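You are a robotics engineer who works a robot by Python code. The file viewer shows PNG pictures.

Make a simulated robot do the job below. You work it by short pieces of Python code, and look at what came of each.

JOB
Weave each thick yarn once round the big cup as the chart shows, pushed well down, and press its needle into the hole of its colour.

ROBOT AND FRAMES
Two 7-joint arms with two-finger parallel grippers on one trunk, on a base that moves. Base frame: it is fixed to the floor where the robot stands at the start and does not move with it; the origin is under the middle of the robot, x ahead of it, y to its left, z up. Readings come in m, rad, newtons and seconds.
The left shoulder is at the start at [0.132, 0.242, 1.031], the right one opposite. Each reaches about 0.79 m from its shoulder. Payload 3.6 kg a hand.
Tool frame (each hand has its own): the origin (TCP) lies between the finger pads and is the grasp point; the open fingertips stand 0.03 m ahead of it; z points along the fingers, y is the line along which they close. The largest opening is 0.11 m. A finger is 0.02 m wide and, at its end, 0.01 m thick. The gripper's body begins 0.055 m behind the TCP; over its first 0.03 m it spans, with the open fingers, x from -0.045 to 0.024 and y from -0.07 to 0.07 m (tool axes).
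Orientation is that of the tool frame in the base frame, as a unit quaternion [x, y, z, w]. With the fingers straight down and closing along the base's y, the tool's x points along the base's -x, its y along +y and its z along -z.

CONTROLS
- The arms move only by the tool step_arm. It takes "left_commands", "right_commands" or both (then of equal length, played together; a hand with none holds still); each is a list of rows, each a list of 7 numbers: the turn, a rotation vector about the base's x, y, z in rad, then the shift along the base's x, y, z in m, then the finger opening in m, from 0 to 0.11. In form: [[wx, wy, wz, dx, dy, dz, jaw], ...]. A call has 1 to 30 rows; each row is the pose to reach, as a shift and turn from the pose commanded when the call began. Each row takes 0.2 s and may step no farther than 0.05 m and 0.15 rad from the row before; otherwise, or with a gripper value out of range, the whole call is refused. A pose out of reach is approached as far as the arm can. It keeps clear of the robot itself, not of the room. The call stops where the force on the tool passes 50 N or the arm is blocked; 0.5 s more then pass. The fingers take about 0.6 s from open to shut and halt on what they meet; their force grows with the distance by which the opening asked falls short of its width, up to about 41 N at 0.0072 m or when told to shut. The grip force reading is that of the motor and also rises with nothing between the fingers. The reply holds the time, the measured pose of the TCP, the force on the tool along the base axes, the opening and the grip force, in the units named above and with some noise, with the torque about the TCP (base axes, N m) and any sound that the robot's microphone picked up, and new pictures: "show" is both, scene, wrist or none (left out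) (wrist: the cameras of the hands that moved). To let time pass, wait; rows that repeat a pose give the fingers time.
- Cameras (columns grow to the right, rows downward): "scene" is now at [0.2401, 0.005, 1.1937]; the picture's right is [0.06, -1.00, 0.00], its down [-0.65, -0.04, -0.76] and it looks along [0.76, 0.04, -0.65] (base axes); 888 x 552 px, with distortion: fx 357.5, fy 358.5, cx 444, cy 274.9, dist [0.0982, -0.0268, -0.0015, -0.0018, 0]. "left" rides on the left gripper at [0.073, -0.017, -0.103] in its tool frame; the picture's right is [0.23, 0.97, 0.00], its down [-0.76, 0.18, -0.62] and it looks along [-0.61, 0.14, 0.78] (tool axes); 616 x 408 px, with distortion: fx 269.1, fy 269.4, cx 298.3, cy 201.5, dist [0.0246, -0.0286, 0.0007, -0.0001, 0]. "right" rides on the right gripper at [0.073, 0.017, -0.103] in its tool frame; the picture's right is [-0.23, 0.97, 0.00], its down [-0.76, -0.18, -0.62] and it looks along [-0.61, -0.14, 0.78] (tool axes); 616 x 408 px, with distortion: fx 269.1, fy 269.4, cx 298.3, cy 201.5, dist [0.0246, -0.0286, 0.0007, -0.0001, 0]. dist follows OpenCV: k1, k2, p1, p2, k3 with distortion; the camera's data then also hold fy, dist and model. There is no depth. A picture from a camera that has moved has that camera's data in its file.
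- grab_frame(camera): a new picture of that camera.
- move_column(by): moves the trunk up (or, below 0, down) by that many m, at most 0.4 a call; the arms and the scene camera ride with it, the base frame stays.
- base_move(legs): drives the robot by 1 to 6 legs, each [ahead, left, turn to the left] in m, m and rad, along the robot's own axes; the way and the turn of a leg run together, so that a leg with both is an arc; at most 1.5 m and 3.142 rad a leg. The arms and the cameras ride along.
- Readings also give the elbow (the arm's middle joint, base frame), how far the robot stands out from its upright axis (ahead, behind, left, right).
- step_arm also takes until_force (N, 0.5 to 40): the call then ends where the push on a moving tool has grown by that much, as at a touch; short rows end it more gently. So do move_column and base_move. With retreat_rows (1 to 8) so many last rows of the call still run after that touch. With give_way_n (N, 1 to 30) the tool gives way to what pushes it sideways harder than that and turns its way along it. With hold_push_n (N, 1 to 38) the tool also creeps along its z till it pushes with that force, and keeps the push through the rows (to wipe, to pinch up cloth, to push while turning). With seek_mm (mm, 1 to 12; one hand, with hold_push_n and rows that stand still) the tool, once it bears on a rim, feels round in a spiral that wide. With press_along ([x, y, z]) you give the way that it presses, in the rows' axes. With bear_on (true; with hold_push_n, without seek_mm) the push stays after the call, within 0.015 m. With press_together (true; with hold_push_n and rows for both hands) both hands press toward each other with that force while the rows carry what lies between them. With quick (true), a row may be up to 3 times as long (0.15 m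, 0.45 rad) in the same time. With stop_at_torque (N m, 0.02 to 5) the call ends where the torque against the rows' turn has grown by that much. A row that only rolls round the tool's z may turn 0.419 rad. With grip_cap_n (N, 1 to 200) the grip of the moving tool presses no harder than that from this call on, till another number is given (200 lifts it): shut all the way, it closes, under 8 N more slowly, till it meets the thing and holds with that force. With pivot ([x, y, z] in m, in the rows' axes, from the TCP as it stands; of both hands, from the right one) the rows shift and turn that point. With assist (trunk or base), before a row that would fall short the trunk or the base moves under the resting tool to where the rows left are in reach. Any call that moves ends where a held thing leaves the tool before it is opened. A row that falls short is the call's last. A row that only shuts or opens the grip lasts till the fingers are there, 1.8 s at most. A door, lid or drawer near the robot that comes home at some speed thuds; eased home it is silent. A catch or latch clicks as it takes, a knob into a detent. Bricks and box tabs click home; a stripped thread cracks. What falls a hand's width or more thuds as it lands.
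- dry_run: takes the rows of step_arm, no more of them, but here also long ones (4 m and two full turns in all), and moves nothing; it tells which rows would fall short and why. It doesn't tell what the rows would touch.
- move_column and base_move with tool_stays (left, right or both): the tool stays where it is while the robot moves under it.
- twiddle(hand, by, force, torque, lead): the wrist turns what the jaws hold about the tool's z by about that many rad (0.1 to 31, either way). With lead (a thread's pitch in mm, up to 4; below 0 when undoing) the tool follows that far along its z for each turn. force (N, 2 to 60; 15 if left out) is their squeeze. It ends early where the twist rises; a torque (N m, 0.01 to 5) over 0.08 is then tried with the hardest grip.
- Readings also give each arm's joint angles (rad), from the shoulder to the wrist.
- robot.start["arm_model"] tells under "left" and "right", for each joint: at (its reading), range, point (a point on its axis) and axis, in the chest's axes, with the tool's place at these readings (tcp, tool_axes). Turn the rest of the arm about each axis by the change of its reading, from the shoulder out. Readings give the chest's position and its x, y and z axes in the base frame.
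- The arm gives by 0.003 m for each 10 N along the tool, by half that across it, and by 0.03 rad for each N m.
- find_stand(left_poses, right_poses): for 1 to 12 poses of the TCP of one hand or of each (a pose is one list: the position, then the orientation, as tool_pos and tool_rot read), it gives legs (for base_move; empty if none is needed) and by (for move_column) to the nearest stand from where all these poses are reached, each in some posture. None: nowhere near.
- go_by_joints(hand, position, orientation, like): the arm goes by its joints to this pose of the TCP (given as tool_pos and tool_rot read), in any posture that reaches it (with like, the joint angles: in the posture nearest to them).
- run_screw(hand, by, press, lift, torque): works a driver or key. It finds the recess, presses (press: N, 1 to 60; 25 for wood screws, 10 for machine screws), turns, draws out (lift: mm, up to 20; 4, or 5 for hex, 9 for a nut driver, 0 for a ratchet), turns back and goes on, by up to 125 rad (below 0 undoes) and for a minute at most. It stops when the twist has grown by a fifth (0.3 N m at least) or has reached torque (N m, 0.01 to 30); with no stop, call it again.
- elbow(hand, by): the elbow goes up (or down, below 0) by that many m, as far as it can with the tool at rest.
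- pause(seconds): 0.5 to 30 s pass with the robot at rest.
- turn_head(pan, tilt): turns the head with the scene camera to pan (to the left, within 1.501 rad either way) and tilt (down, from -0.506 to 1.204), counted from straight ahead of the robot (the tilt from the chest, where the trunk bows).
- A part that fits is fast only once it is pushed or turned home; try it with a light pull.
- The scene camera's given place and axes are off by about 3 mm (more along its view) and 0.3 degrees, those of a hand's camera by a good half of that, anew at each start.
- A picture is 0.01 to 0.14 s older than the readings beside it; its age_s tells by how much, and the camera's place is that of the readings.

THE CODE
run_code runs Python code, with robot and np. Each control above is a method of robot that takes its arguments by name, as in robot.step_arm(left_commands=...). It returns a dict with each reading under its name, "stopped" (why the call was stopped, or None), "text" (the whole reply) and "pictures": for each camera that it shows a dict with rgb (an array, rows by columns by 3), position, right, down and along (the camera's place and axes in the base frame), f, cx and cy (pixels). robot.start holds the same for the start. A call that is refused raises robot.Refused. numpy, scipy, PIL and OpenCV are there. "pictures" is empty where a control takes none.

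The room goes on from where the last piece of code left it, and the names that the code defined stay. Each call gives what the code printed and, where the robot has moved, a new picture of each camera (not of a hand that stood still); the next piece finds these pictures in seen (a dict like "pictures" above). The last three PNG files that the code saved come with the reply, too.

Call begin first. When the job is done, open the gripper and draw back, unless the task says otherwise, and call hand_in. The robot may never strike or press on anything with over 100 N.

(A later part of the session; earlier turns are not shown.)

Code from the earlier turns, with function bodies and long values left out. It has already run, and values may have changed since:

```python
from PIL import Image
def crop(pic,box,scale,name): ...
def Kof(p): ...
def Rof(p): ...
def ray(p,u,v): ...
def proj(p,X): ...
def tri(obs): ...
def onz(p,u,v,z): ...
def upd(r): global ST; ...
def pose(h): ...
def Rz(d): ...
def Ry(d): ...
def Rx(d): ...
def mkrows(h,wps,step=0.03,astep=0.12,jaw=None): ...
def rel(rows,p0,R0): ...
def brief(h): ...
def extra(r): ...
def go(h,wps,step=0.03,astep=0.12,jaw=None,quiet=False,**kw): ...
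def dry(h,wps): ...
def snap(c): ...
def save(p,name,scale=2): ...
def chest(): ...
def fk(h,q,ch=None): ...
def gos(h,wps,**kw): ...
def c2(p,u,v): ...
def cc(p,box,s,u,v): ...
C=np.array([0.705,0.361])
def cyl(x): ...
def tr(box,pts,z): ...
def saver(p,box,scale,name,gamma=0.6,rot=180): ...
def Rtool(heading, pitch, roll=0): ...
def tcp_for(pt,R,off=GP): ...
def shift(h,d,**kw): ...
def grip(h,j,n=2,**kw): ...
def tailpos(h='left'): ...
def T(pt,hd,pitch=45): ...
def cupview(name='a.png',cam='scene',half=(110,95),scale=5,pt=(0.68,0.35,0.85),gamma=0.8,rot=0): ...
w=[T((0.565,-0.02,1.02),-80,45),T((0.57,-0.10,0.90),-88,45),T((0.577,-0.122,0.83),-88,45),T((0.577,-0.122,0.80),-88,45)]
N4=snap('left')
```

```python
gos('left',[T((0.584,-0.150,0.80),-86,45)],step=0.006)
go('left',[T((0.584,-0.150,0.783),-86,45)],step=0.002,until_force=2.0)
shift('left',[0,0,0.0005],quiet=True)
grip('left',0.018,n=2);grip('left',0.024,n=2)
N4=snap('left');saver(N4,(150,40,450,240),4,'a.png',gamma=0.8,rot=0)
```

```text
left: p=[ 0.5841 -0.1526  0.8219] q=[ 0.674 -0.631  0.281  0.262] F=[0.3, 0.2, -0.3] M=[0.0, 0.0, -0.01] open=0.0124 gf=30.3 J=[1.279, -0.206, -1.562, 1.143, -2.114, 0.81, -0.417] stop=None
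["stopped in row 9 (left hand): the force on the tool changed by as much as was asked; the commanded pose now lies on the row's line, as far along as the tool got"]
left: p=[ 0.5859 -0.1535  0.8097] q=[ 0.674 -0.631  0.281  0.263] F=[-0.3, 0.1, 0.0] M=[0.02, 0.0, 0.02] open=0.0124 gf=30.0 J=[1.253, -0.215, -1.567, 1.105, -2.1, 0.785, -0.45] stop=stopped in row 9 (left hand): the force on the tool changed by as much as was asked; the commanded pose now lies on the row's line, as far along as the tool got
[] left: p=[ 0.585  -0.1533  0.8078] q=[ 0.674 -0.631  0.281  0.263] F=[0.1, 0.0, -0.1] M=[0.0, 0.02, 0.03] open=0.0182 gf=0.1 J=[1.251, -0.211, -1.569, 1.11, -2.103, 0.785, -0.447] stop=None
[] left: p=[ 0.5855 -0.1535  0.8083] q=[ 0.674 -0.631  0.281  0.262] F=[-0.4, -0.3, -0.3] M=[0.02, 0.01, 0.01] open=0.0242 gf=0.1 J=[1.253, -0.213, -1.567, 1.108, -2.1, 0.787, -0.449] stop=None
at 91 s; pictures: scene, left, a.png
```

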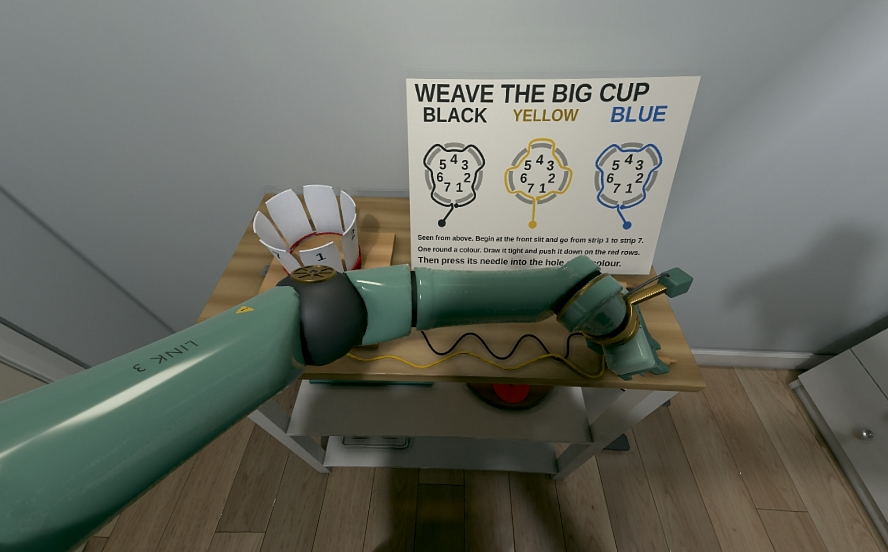

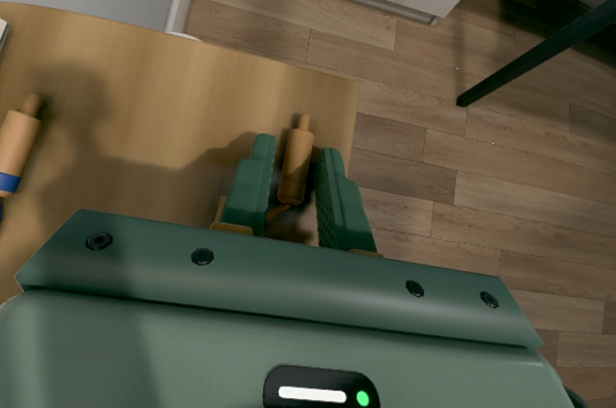

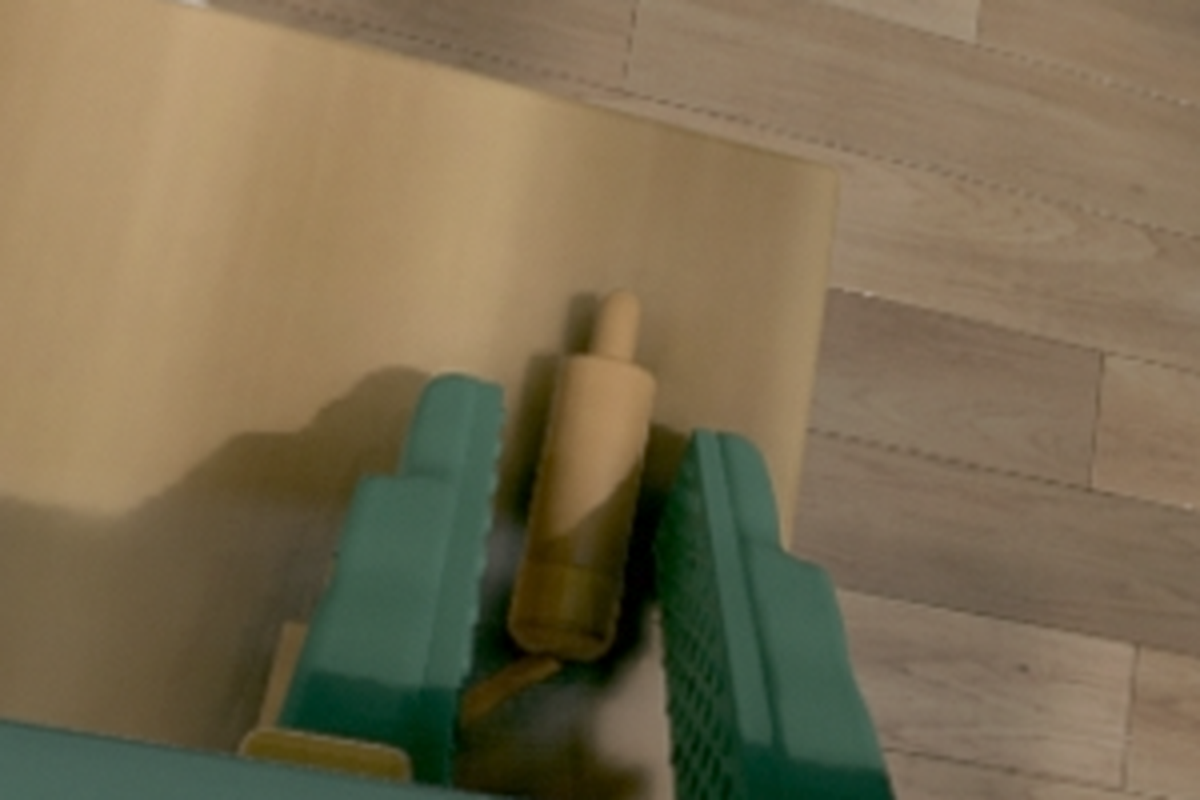

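```python
shift('left',[0,0,0.04],step=0.01)
gos('left',[T((0.614,-0.104,0.83),-89,45)],jaw=0.034)
N5=snap('left');bb=(170,40,410,240);saver(N5,bb,5,'a.png',gamma=0.8,rot=0)
```

```text
left: p=[ 0.5854 -0.1536  0.8477] q=[ 0.674 -0.631  0.281  0.262] F=[-0.3, -0.6, 0.0] M=[0.01, 0.01, -0.01] open=0.0242 gf=0.1 J=[1.328, -0.195, -1.55, 1.196, -2.121, 0.85, -0.377] stop=None
left: p=[ 0.6133 -0.1068  0.853 ] q=[ 0.66  -0.647  0.274  0.268] F=[-0.6, 0.5, 0.2] M=[0.0, -0.01, 0.0] open=0.0343 gf=0.0 J=[1.353, -0.065, -1.518, 1.255, -1.981, 0.881, -0.569] stop=None
at 93 s; pictures: scene, left, a.png
```

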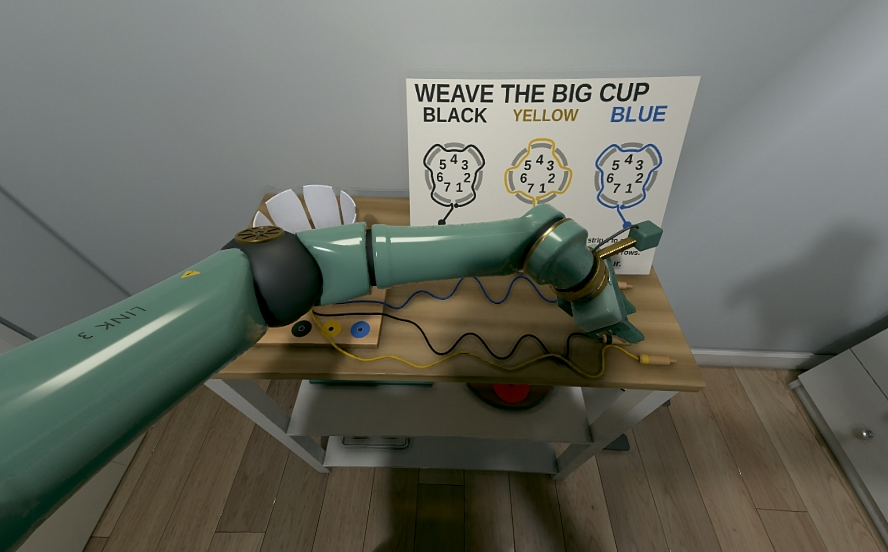

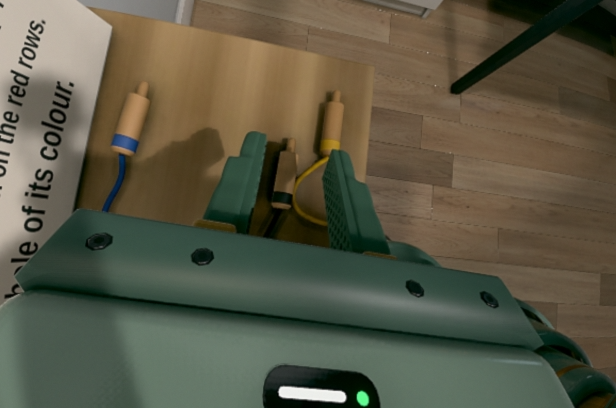

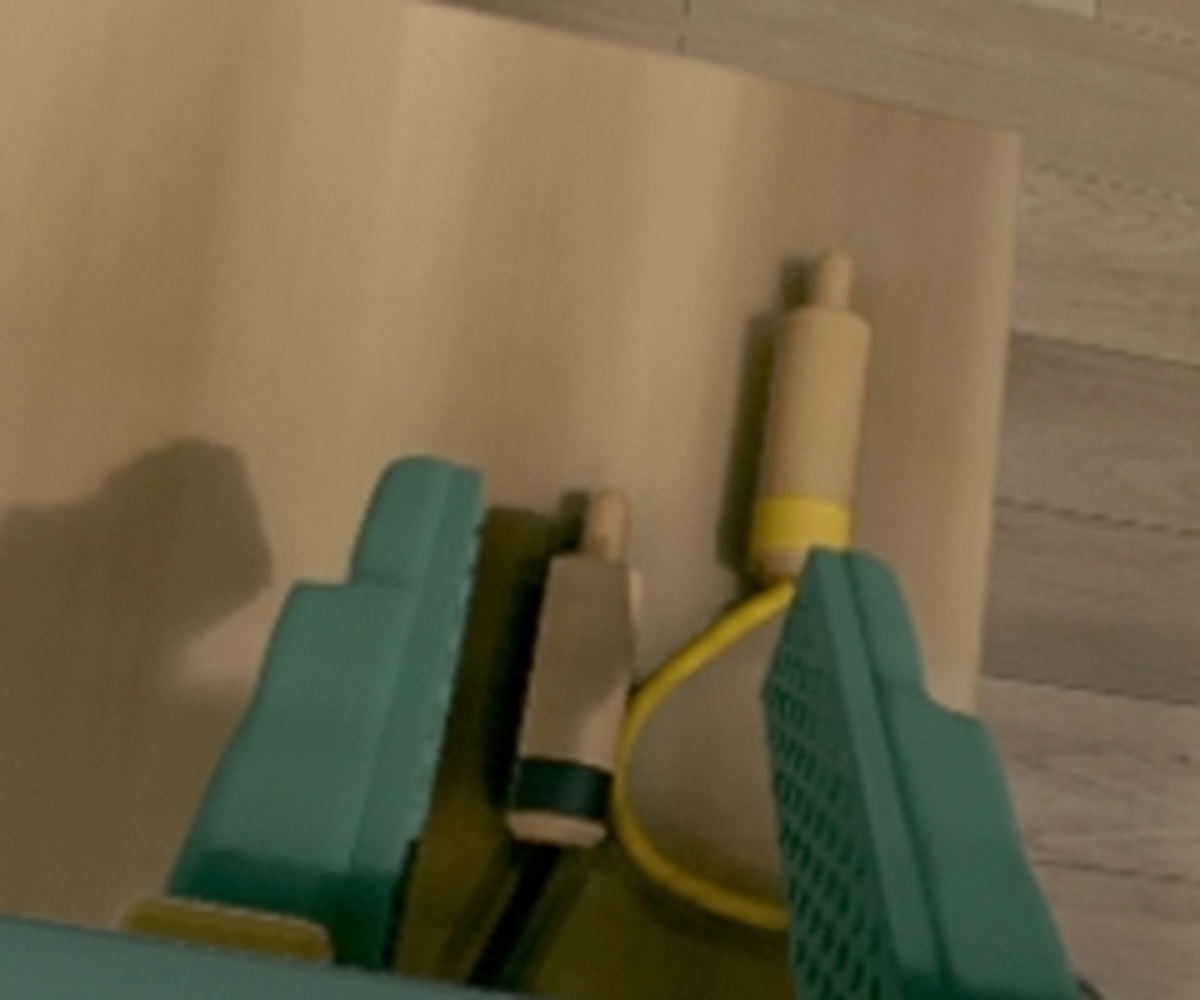

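```python
tail=onz(*cc(N5,bb,5,554,840),0.787);tip=onz(*cc(N5,bb,5,609,490),0.787);print(tail,tip)
n=(tip-tail)/np.linalg.norm(tip-tail);hd=np.degrees(np.arctan2(n[1],n[0]));print(hd)
t0=tail+0.003*n
go('left',[T(t0+[0,0,0.02],hd)],jaw=0.026,step=0.01)
go('left',[T([t0[0],t0[1],0.7905],hd)],step=0.003,until_force=2.5)
grip('left',0.0,n=3,grip_cap_n=10)
N6=snap('left');saver(N6,bb,5,'a.png',gamma=0.8,rot=0)
```

```text
[ 0.6149 -0.1044  0.787 ] [ 0.6166 -0.1566  0.787 ]
-88.11742757444162
left: p=[ 0.6143 -0.11    0.8291] q=[ 0.664 -0.643  0.273  0.266] F=[-0.6, -0.4, -0.1] M=[-0.01, -0.02, 0.02] open=0.0264 gf=0.0 J=[1.311, -0.091, -1.531, 1.189, -1.977, 0.848, -0.597] stop=None
left: p=[ 0.6154 -0.11    0.8137] q=[ 0.664 -0.643  0.273  0.266] F=[0.0, 0.1, -0.2] M=[0.03, 0.0, 0.02] open=0.0264 gf=0.2 J=[1.283, -0.103, -1.536, 1.143, -1.963, 0.826, -0.635] stop=None
[] left: p=[ 0.6156 -0.1098  0.8134] q=[ 0.664 -0.642  0.274  0.268] F=[0.3, 1.2, 1.9] M=[-0.02, 0.02, 0.0] open=0.0132 gf=8.8 J=[1.281, -0.103, -1.532, 1.141, -1.958, 0.824, -0.642] stop=None
at 98 s; pictures: scene, left, a.png
```

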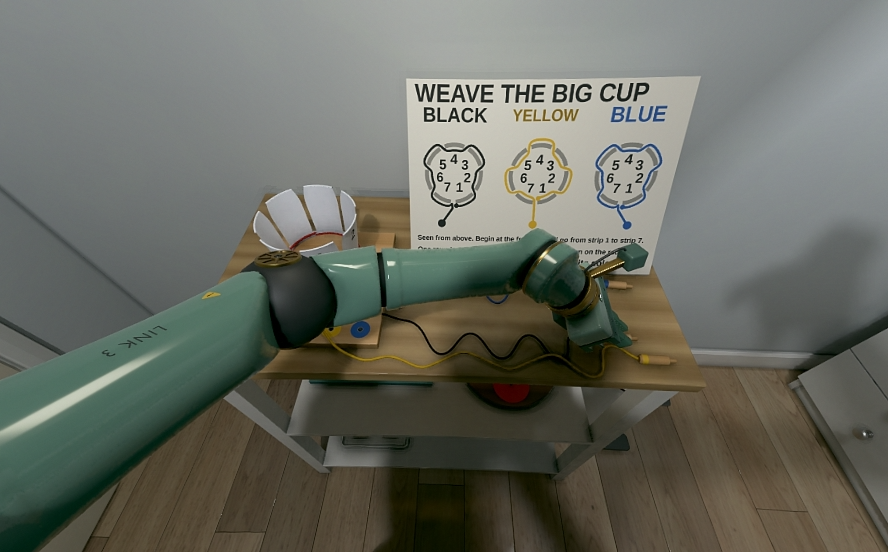

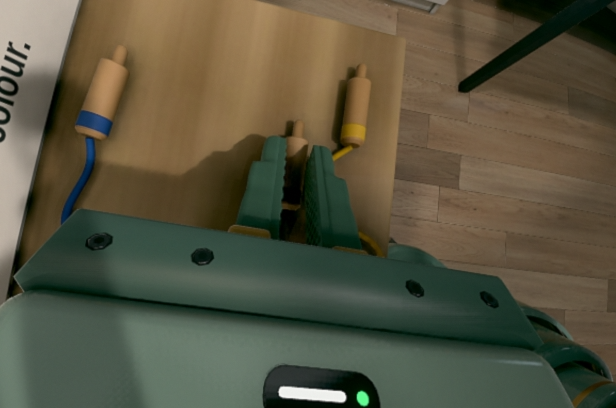

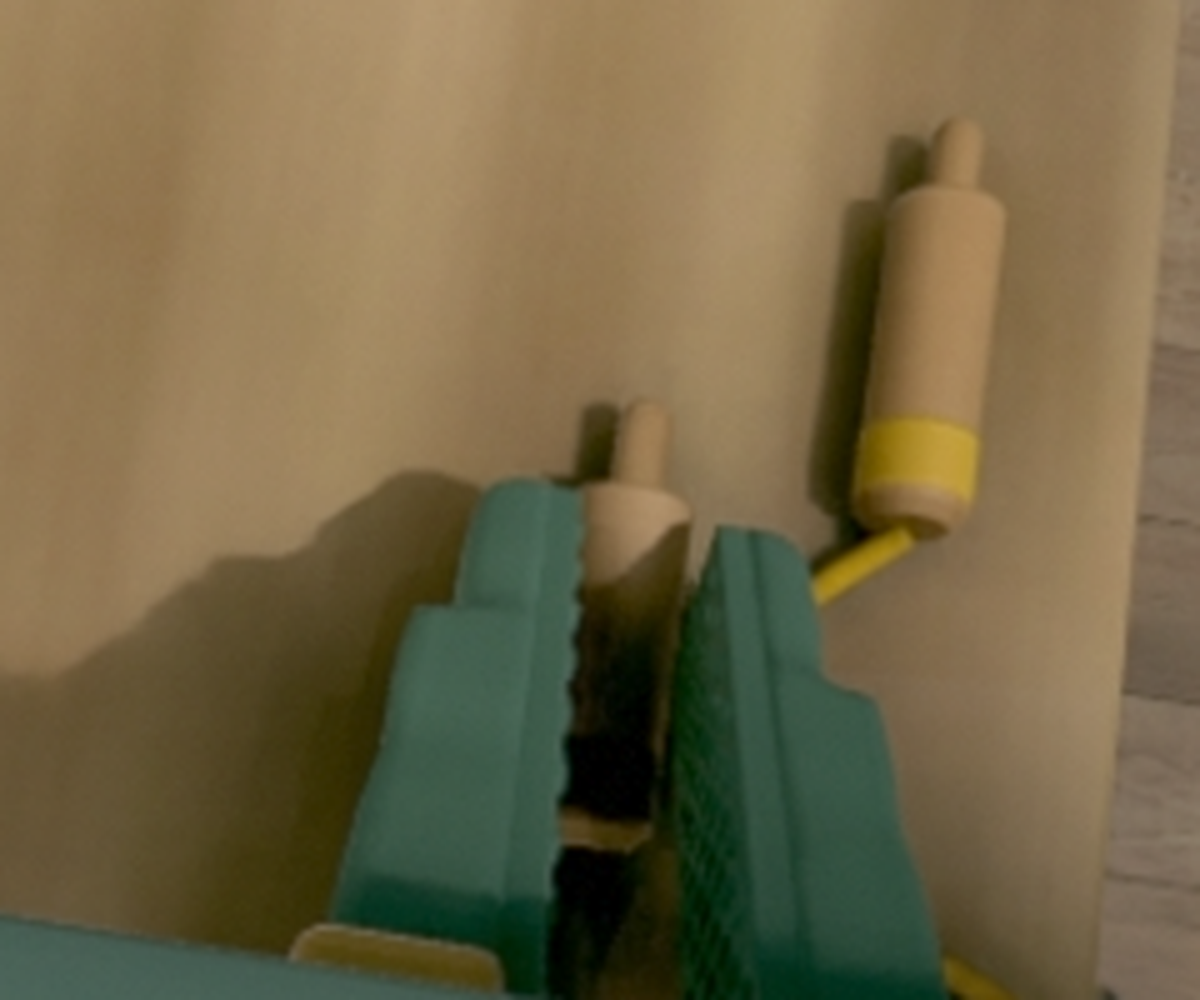

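```python
shift('left',[0.03,0,0],step=0.004)
grip('left',0.022,n=2)
N6=snap('left');saver(N6,bb,5,'a.png',gamma=0.8,rot=0)
```

```text
left: p=[ 0.6458 -0.1109  0.8141] q=[ 0.664 -0.642  0.272  0.268] F=[0.5, 0.0, -0.4] M=[0.04, 0.0, -0.02] open=0.0132 gf=8.6 J=[1.292, -0.159, -1.487, 0.965, -1.843, 0.859, -0.838] stop=None
[] left: p=[ 0.647  -0.1091  0.8131] q=[ 0.663 -0.644  0.275  0.265] F=[0.4, -0.7, -0.4] M=[-0.02, -0.04, -0.01] open=0.0226 gf=0.1 J=[1.292, -0.159, -1.491, 0.967, -1.85, 0.852, -0.834] stop=None
at 101 s; pictures: scene, left, a.png
```

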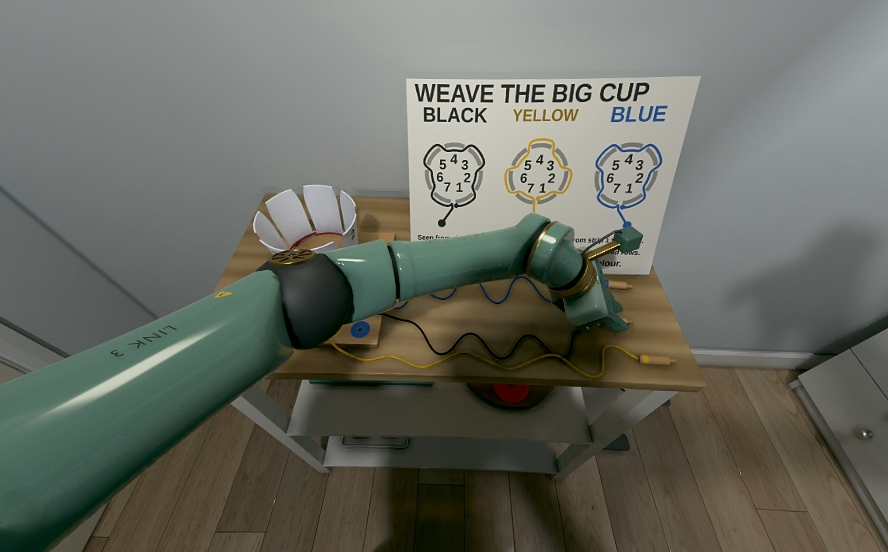

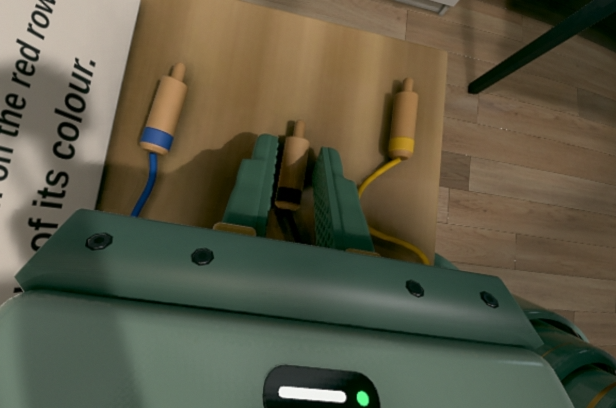

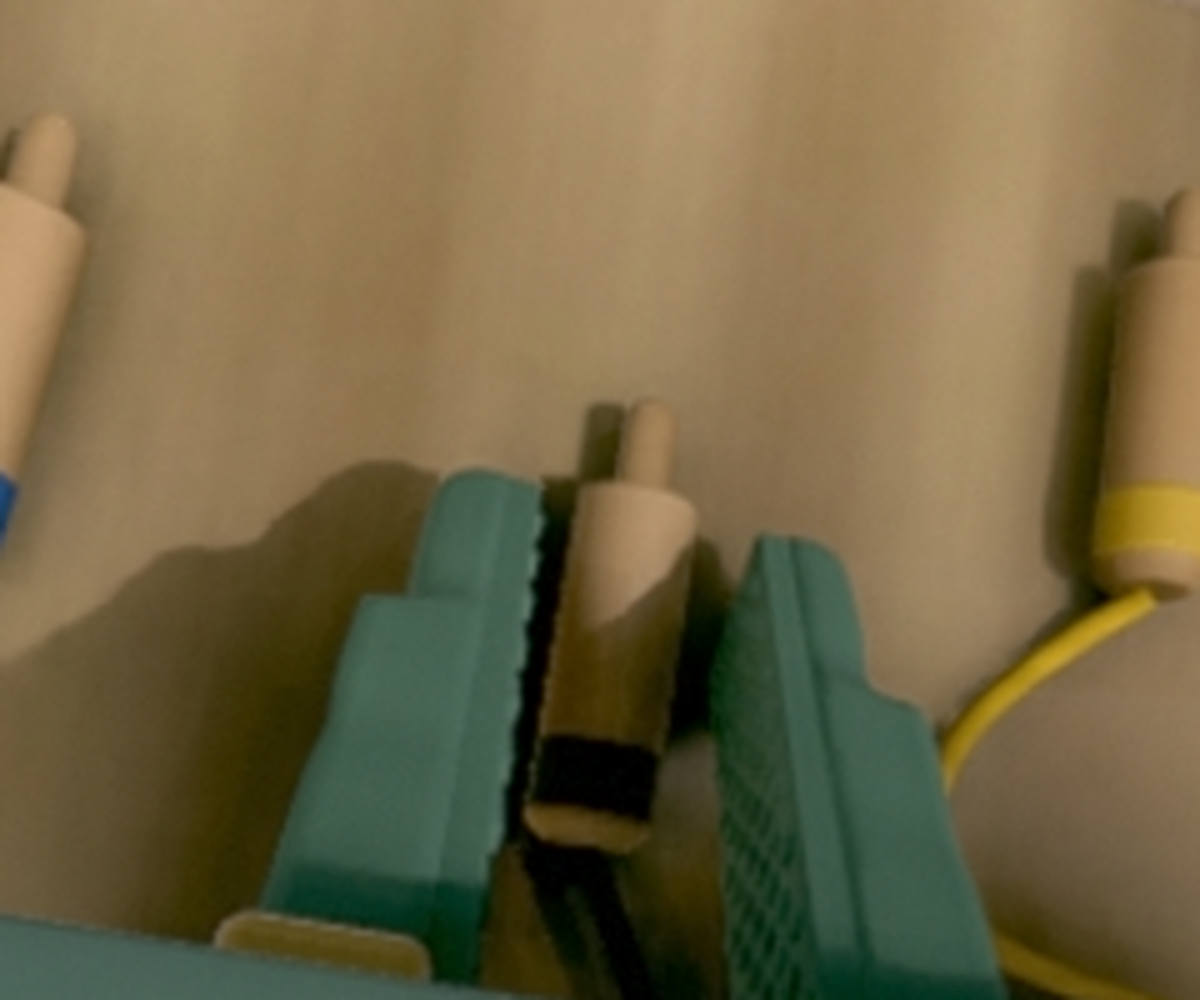

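```python
tail=onz(*cc(N6,bb,5,586,845),0.787);tip=onz(*cc(N6,bb,5,652,400),0.787);print(tail,tip)
n=(tip-tail)/np.linalg.norm(tip-tail);hd=np.degrees(np.arctan2(n[1],n[0]));print(hd)
t0=tail-0.001*n
go('left',[T([t0[0],t0[1],0.790],hd)],step=0.003,quiet=True)
go('left',[T([t0[0],t0[1],0.782],hd)],step=0.002,until_force=2.5)
p,R=pose('left');print('corner z',p+R.apply([-0.01,0,0.03]))
shift('left',[0,0,0.0008],quiet=True)
grip('left',0.0,n=3,grip_cap_n=200)
shift('left',[0,0,0.04],step=0.01)
N7=snap('left');saver(N7,bb,5,'a.png',gamma=0.8,rot=0)
```

```text
[ 0.6484 -0.1033  0.787 ] [ 0.6512 -0.1561  0.787 ]
-86.99248295365167
["stopped in row 5 (left hand): the force on the tool changed by as much as was asked; the commanded pose now lies on the row's line, as far along as the tool got"]
left: p=[ 0.648  -0.1056  0.8092] q=[ 0.671 -0.636  0.278  0.261] F=[-0.5, -1.1, 0.0] M=[0.02, 0.01, -0.01] open=0.0226 gf=0.2 J=[1.283, -0.141, -1.497, 0.99, -1.869, 0.834, -0.791] stop=stopped in row 5 (left hand): the force on the tool changed by as much as was asked; the commanded pose now lies on the row's line, as far along as the tool got
corner z [ 0.6489 -0.1196  0.7809]
[] left: p=[ 0.6479 -0.1051  0.8092] q=[ 0.671 -0.636  0.278  0.261] F=[0.6, 0.4, -0.6] M=[0.03, 0.03, -0.02] open=0.0126 gf=40.7 J=[1.285, -0.143, -1.497, 0.986, -1.869, 0.836, -0.792] stop=None
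left: p=[ 0.6482 -0.1061  0.8484] q=[ 0.671 -0.636  0.278  0.261] F=[0.0, -0.4, -0.6] M=[0.0, -0.02, -0.02] open=0.0126 gf=40.5 J=[1.361, -0.112, -1.494, 1.086, -1.892, 0.883, -0.7] stop=None
at 106 s; pictures: scene, left, a.png
```

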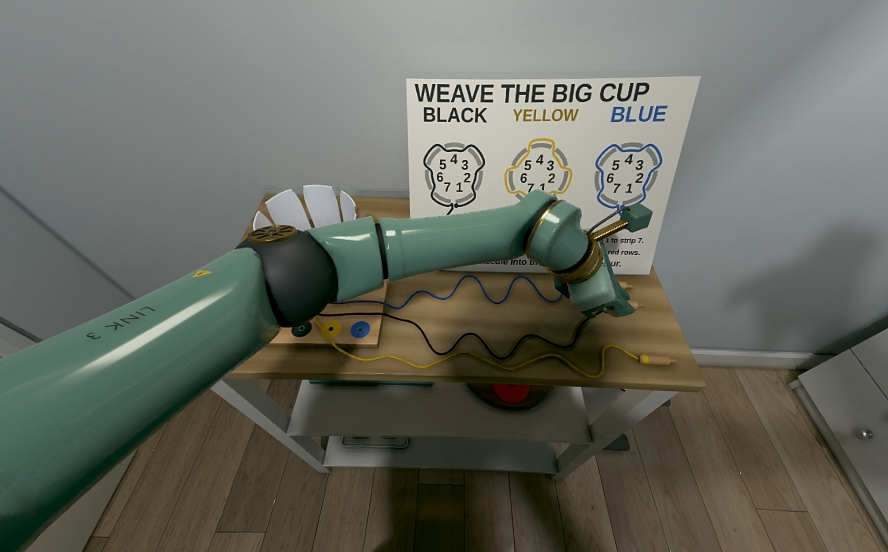

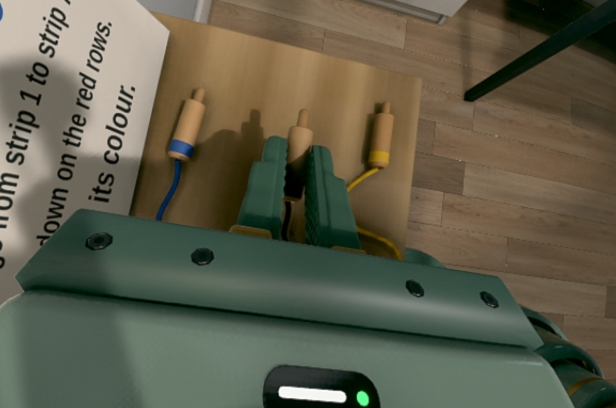

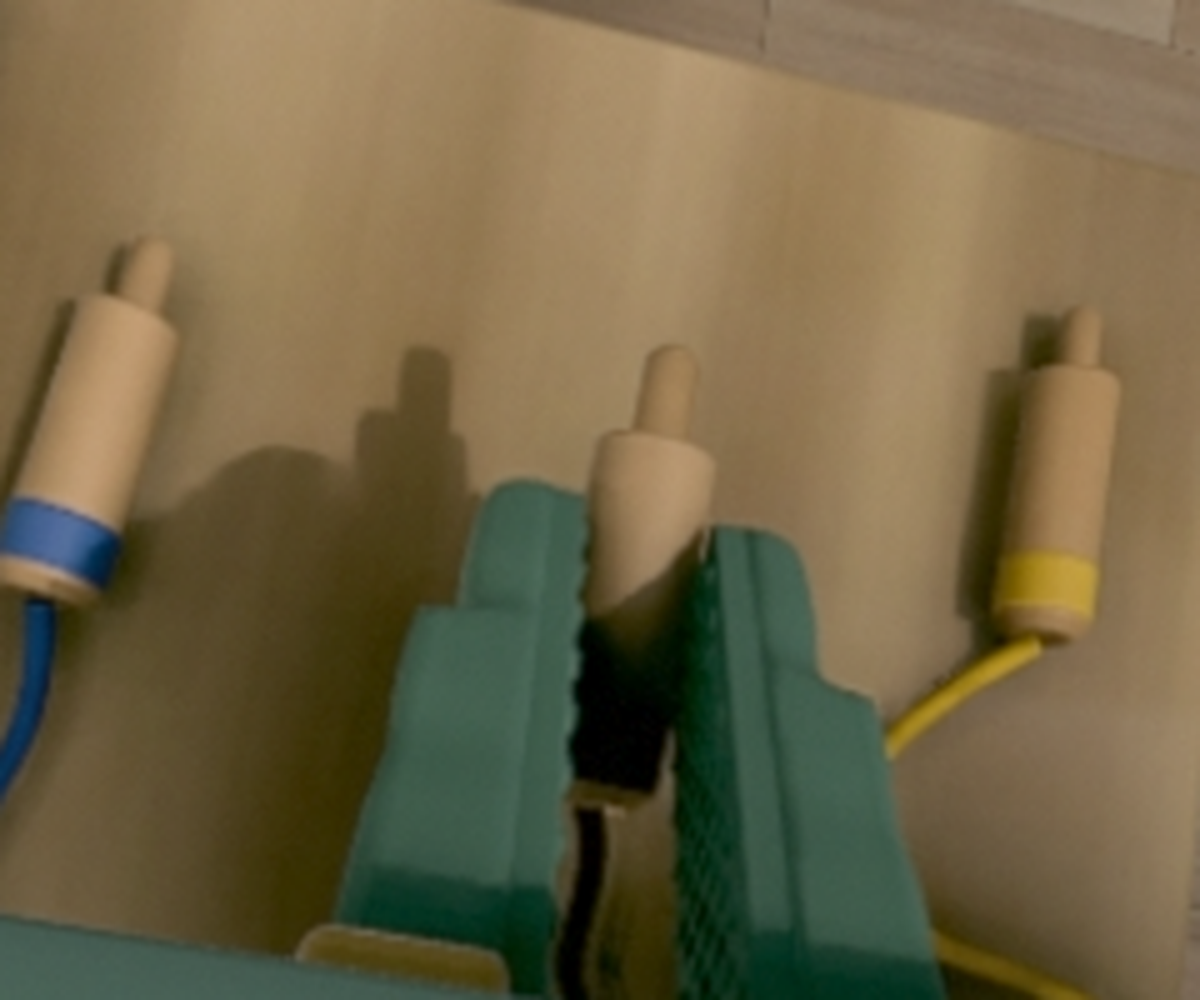

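```python
w=[T((0.665,-0.07,0.93),-80),T((0.665,0.04,1.10),-60),T((0.66,0.15,1.26),-35,35),T((0.66,0.20,1.34),-25,30)]
gos('left',w,step=0.015)
V=cupview(half=(200,110),scale=3.5,pt=(0.62,0.2,0.82))
```

```text
left: p=[0.6593 0.1996 1.3644] q=[ 0.846 -0.187  0.488  0.108] F=[0.3, 0.7, 1.1] M=[0.0, 0.02, -0.03] open=0.0126 gf=41.2 J=[2.368, 0.607, -1.23, 1.733, -2.197, 1.67, 0.312] stop=None
at 116 s; pictures: scene, left, a.png
```

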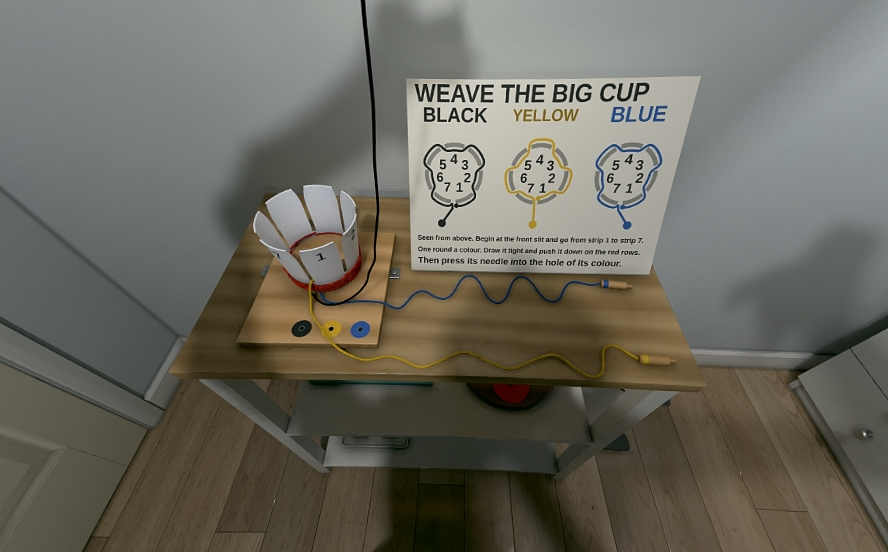

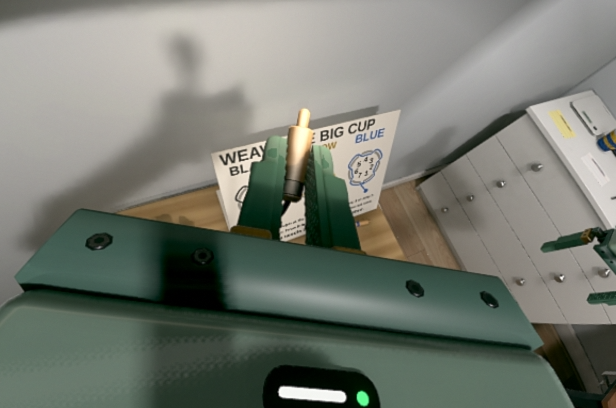

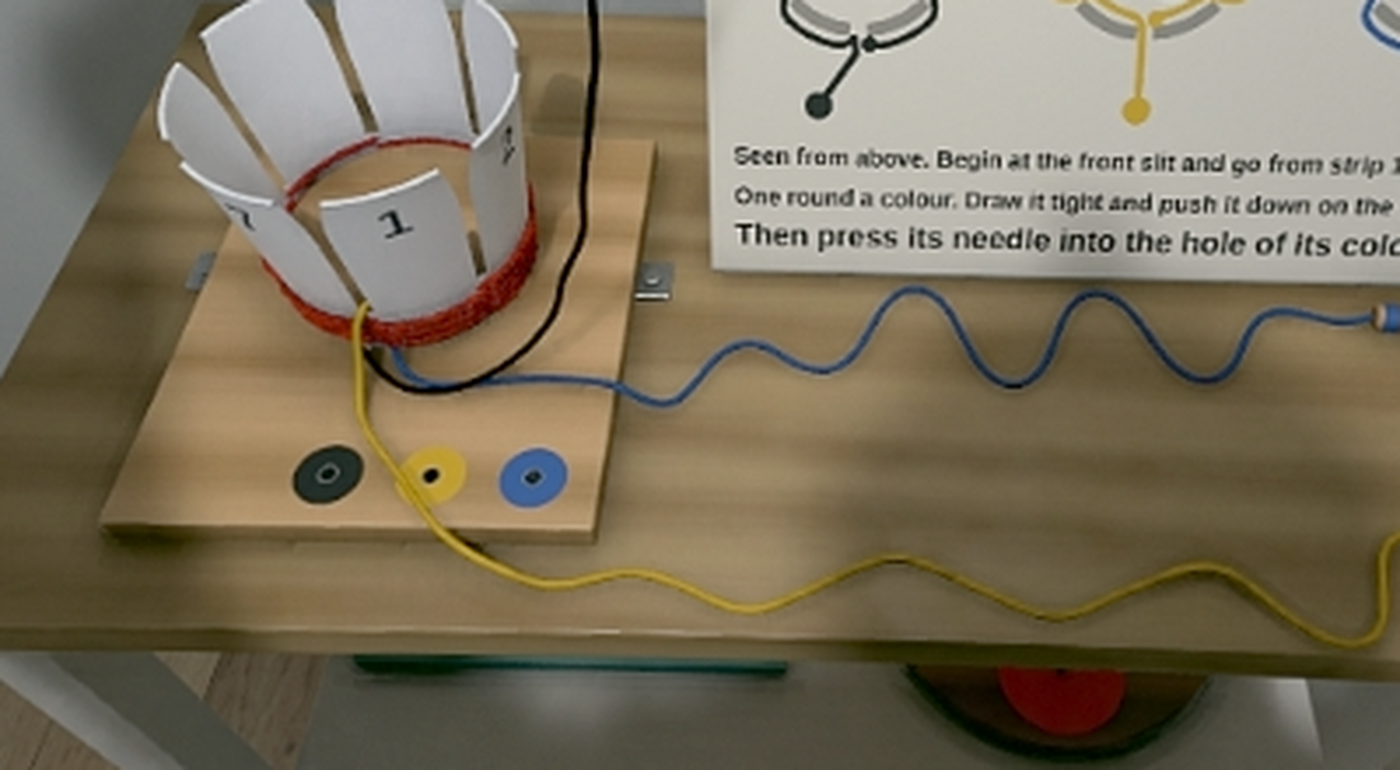

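```python
w=[((0.52,-0.22,1.10),Rtool(100,60)),((0.58,0.02,1.08),Rtool(75,35)),((0.62,0.12,1.02),Rtool(80,15))]
gos('right',w)
R1=cupview('a.png','right',half=(110,95),scale=5)
```

```text
right: p=[0.619  0.1213 1.0155] q=[ 0.605  0.51   0.468 -0.393] F=[-0.1, 0.7, -0.5] M=[-0.03, 0.01, 0.02] open=0.1097 gf=0.0 J=[1.573, 0.744, -1.59, 1.998, -1.203, 0.258, -0.71] stop=None
at 121 s; pictures: scene, right, a.png
```

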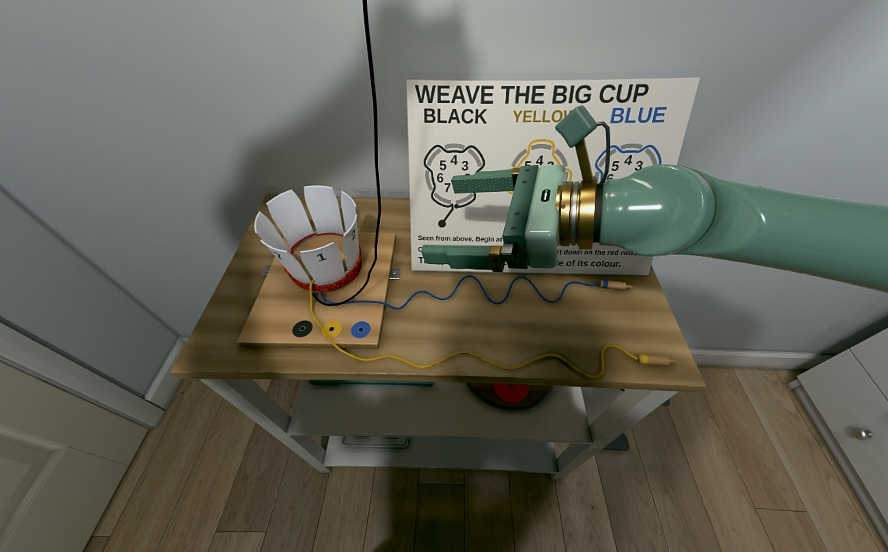

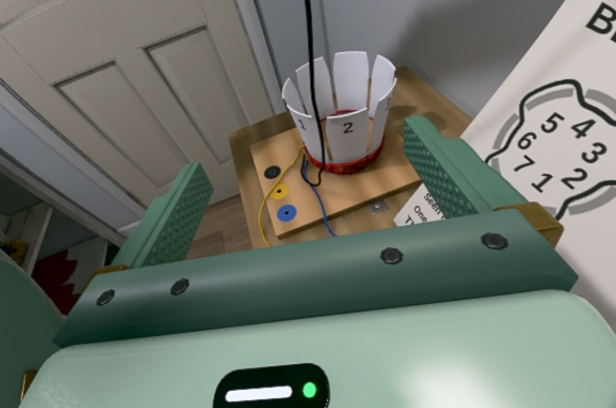

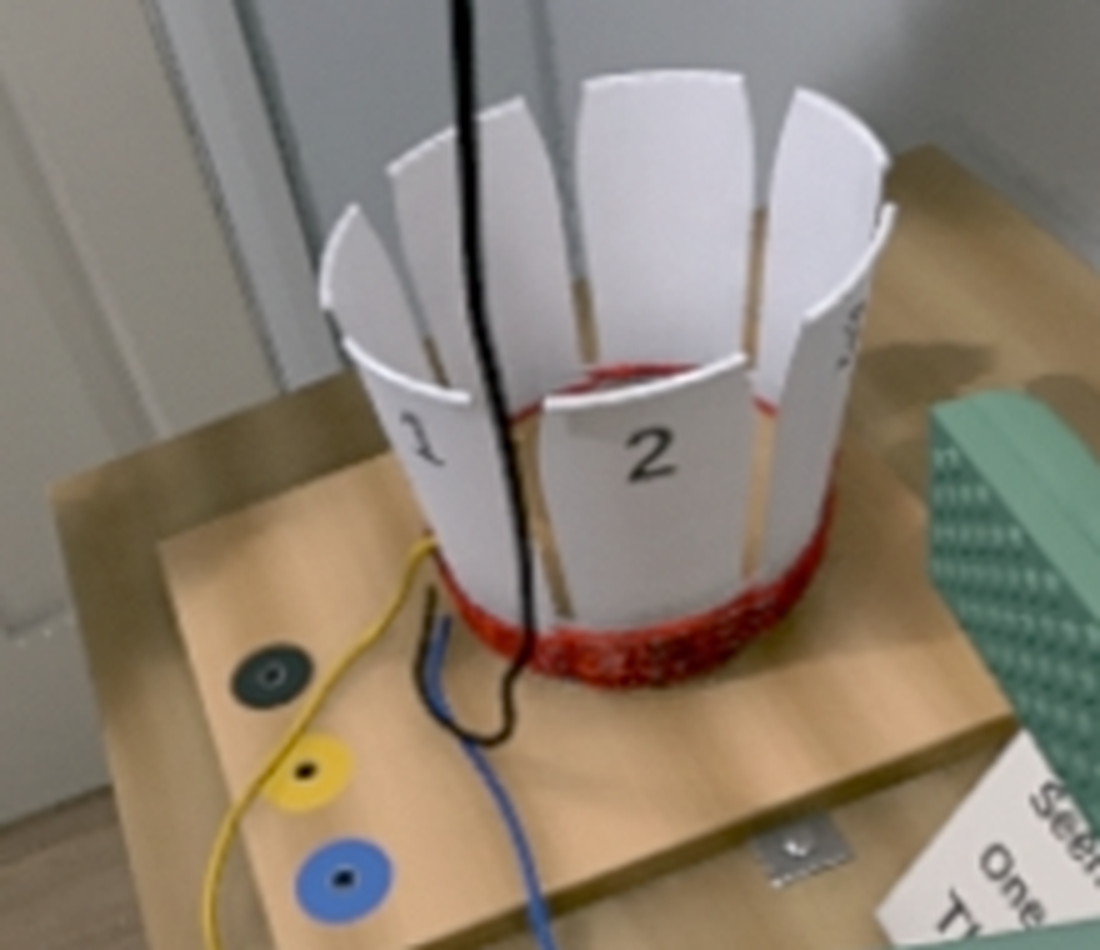

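```python
def two(name='a.png',pt=(0.70,0.355,0.87),cams=('scene','right'),hs=(80,80),hr=(85,85),size=760):
    ims=[];ps=[]
    for c,hf in zip(cams,(hs,hr)):
        p=snap(c);u,v=proj(p,pt)[0].astype(int);box=(int(u-hf[0]),int(v-hf[1]),int(u+hf[0]),int(v+hf[1]))
        im=(255*(p['rgb']/255.)**0.8).astype(np.uint8)
        ims.append(np.array(Image.fromarray(im).crop(box).resize((size,size),Image.LANCZOS)));p['box']=box;p['scale']=size/(2*hf[0]);ps.append(p)
    Image.fromarray(np.hstack(ims)).save(name);return ps
def pol(r,a,z): return np.array([C[0]+r*np.cos(np.radians(a)),C[1]+r*np.sin(np.radians(a)),z])
SL=184.4+np.arange(8)*360/7
rr=[(468,398),(547,403),(745,357),(805,318),(797,90),(742,77),(586,85),(521,99),(390,170),(355,207),(347,342)]
for (u,v) in rr: print(cyl(onz(*cc(R1,R1['box'],5,u,v),0.9125)))
gos('left',[T((0.675,0.275,1.37),-20,30)],step=0.008)
robot.pause(seconds=1)
PS=two()
```

```text
[  0.068  223.9322   0.9125]
[  0.0672 241.1366   0.9125]
[  0.0677 281.3622   0.9125]
[  0.0672 297.021    0.9125]
[ 0.0785 28.07    0.9125]
[ 0.0801 41.6882  0.9125]
[ 0.0813 74.7479  0.9125]
[ 0.0834 88.2479  0.9125]
[  0.0809 121.4306   0.9125]
[  0.0788 135.2224   0.9125]
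[  0.0721 186.3355   0.9125]
left: p=[0.6693 0.2782 1.3912] q=[ 0.853 -0.15   0.493  0.088] F=[-0.4, -0.4, 0.0] M=[-0.02, -0.01, -0.01] open=0.0126 gf=41.0 J=[2.416, 0.728, -1.248, 1.648, -2.168, 1.717, 0.157] stop=None
at 125 s; pictures: scene, left, a.png
```

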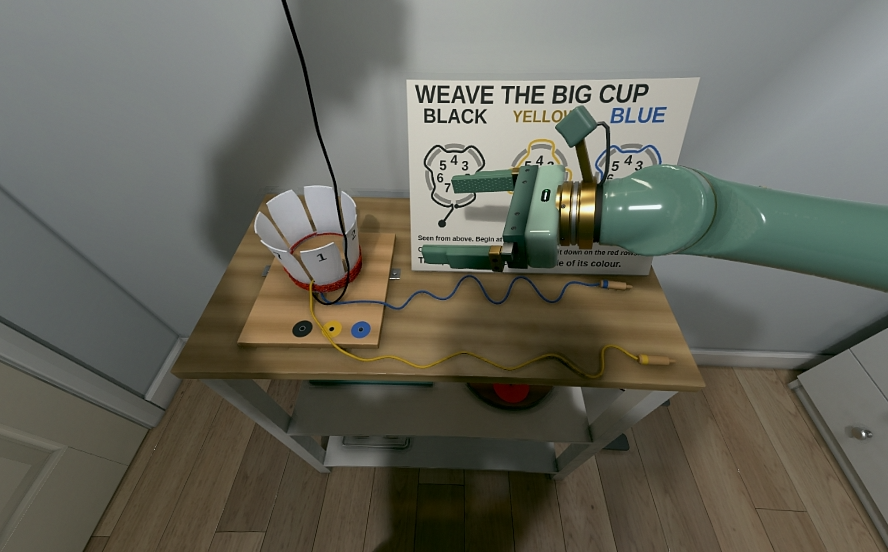

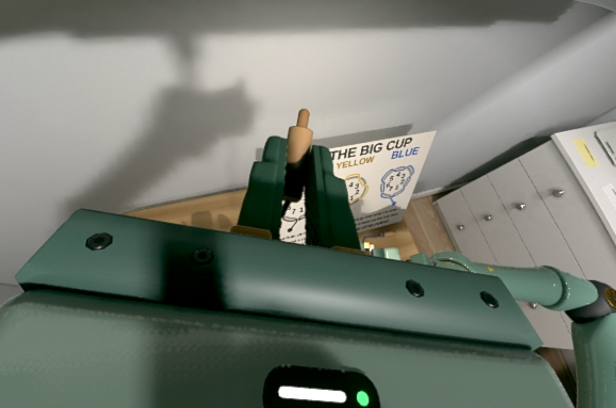

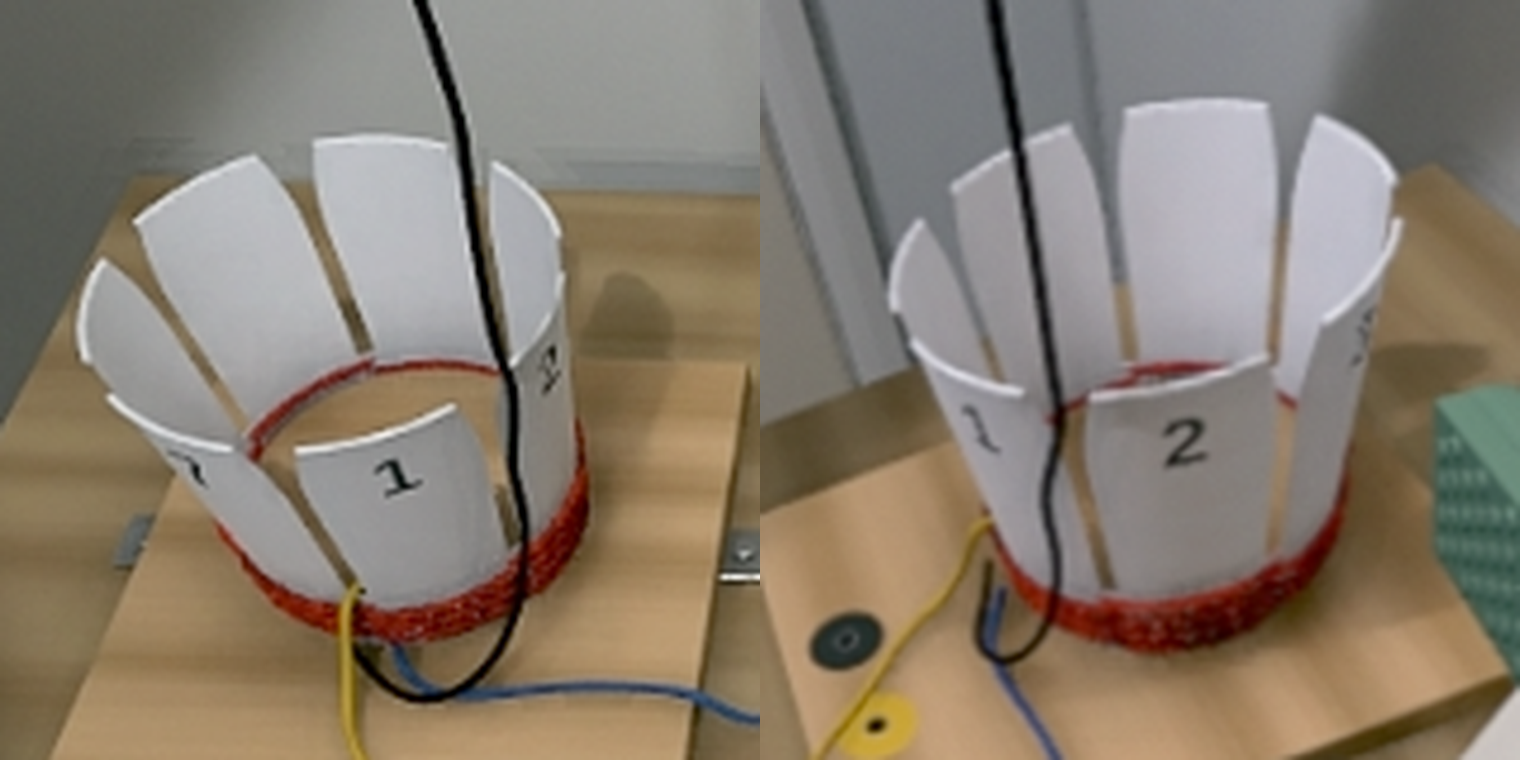

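```python
gos('left',[T((0.70,0.32,1.38),-15,30),T((0.735,0.36,1.38),-15,30)],step=0.006)
robot.pause(seconds=1)
PS=two()
```

```text
left: p=[0.7334 0.3599 1.403 ] q=[ 0.856 -0.115  0.499  0.065] F=[0.1, 0.2, -1.0] M=[-0.09, -0.1, 0.02] open=0.0126 gf=40.9 J=[2.396, 0.752, -1.292, 1.384, -2.168, 1.66, -0.061] stop=None
at 130 s; pictures: scene, left, a.png
```

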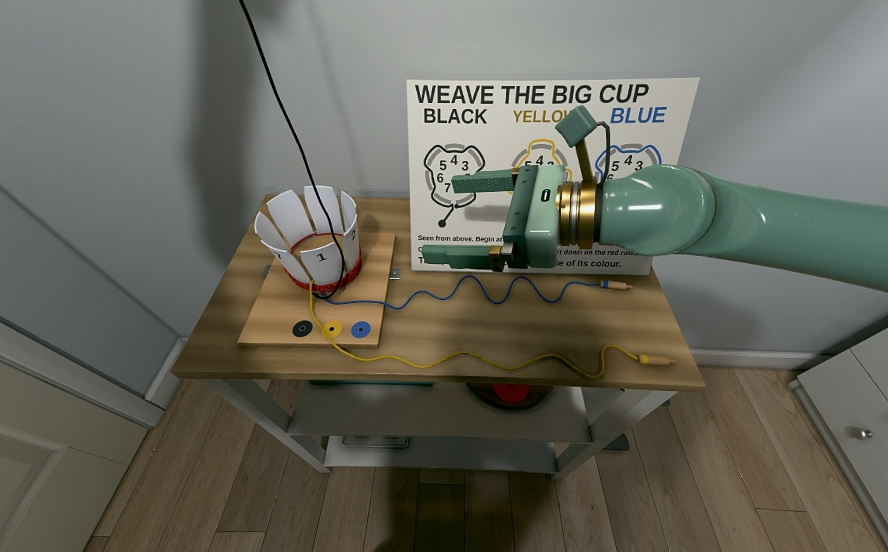

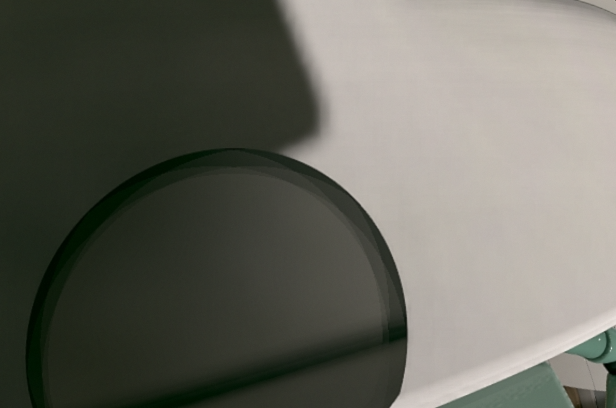

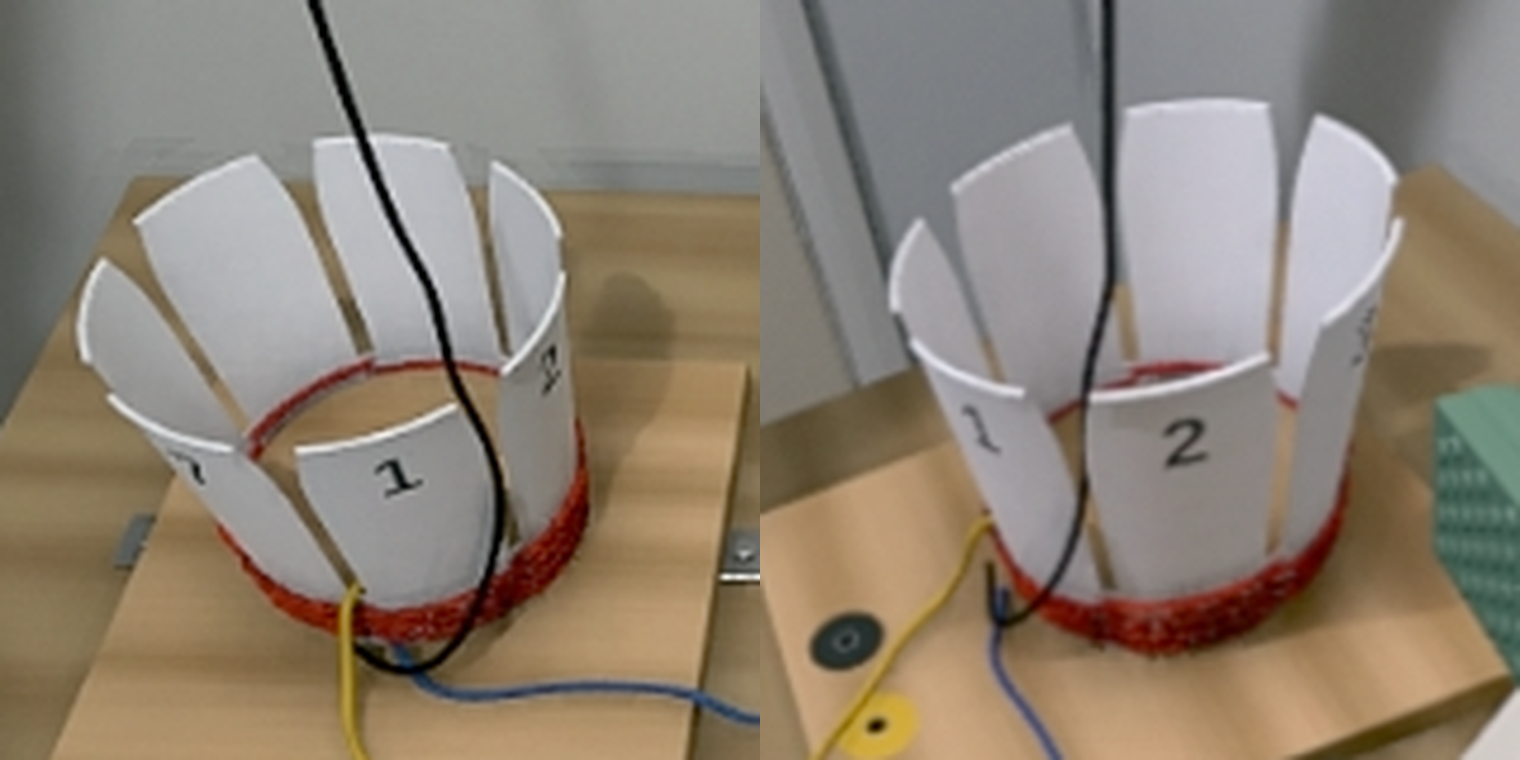

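```python
r=upd(robot.pause(seconds=1));print(brief('left'))
r=upd(robot.turn_head(pan=0.4,tilt=-0.3));U1=r['pictures']['scene']
print(U1['position'])
```

```text
left: p=[0.7334 0.3599 1.403 ] q=[ 0.856 -0.115  0.499  0.065] F=[-1.2, -0.4, -1.4] M=[-0.08, -0.1, 0.05] open=0.0126 gf=41.1 J=[2.396, 0.752, -1.292, 1.384, -2.168, 1.66, -0.061] stop=None
[0.3113 0.1379 1.3943]
at 133 s; pictures: scene
```

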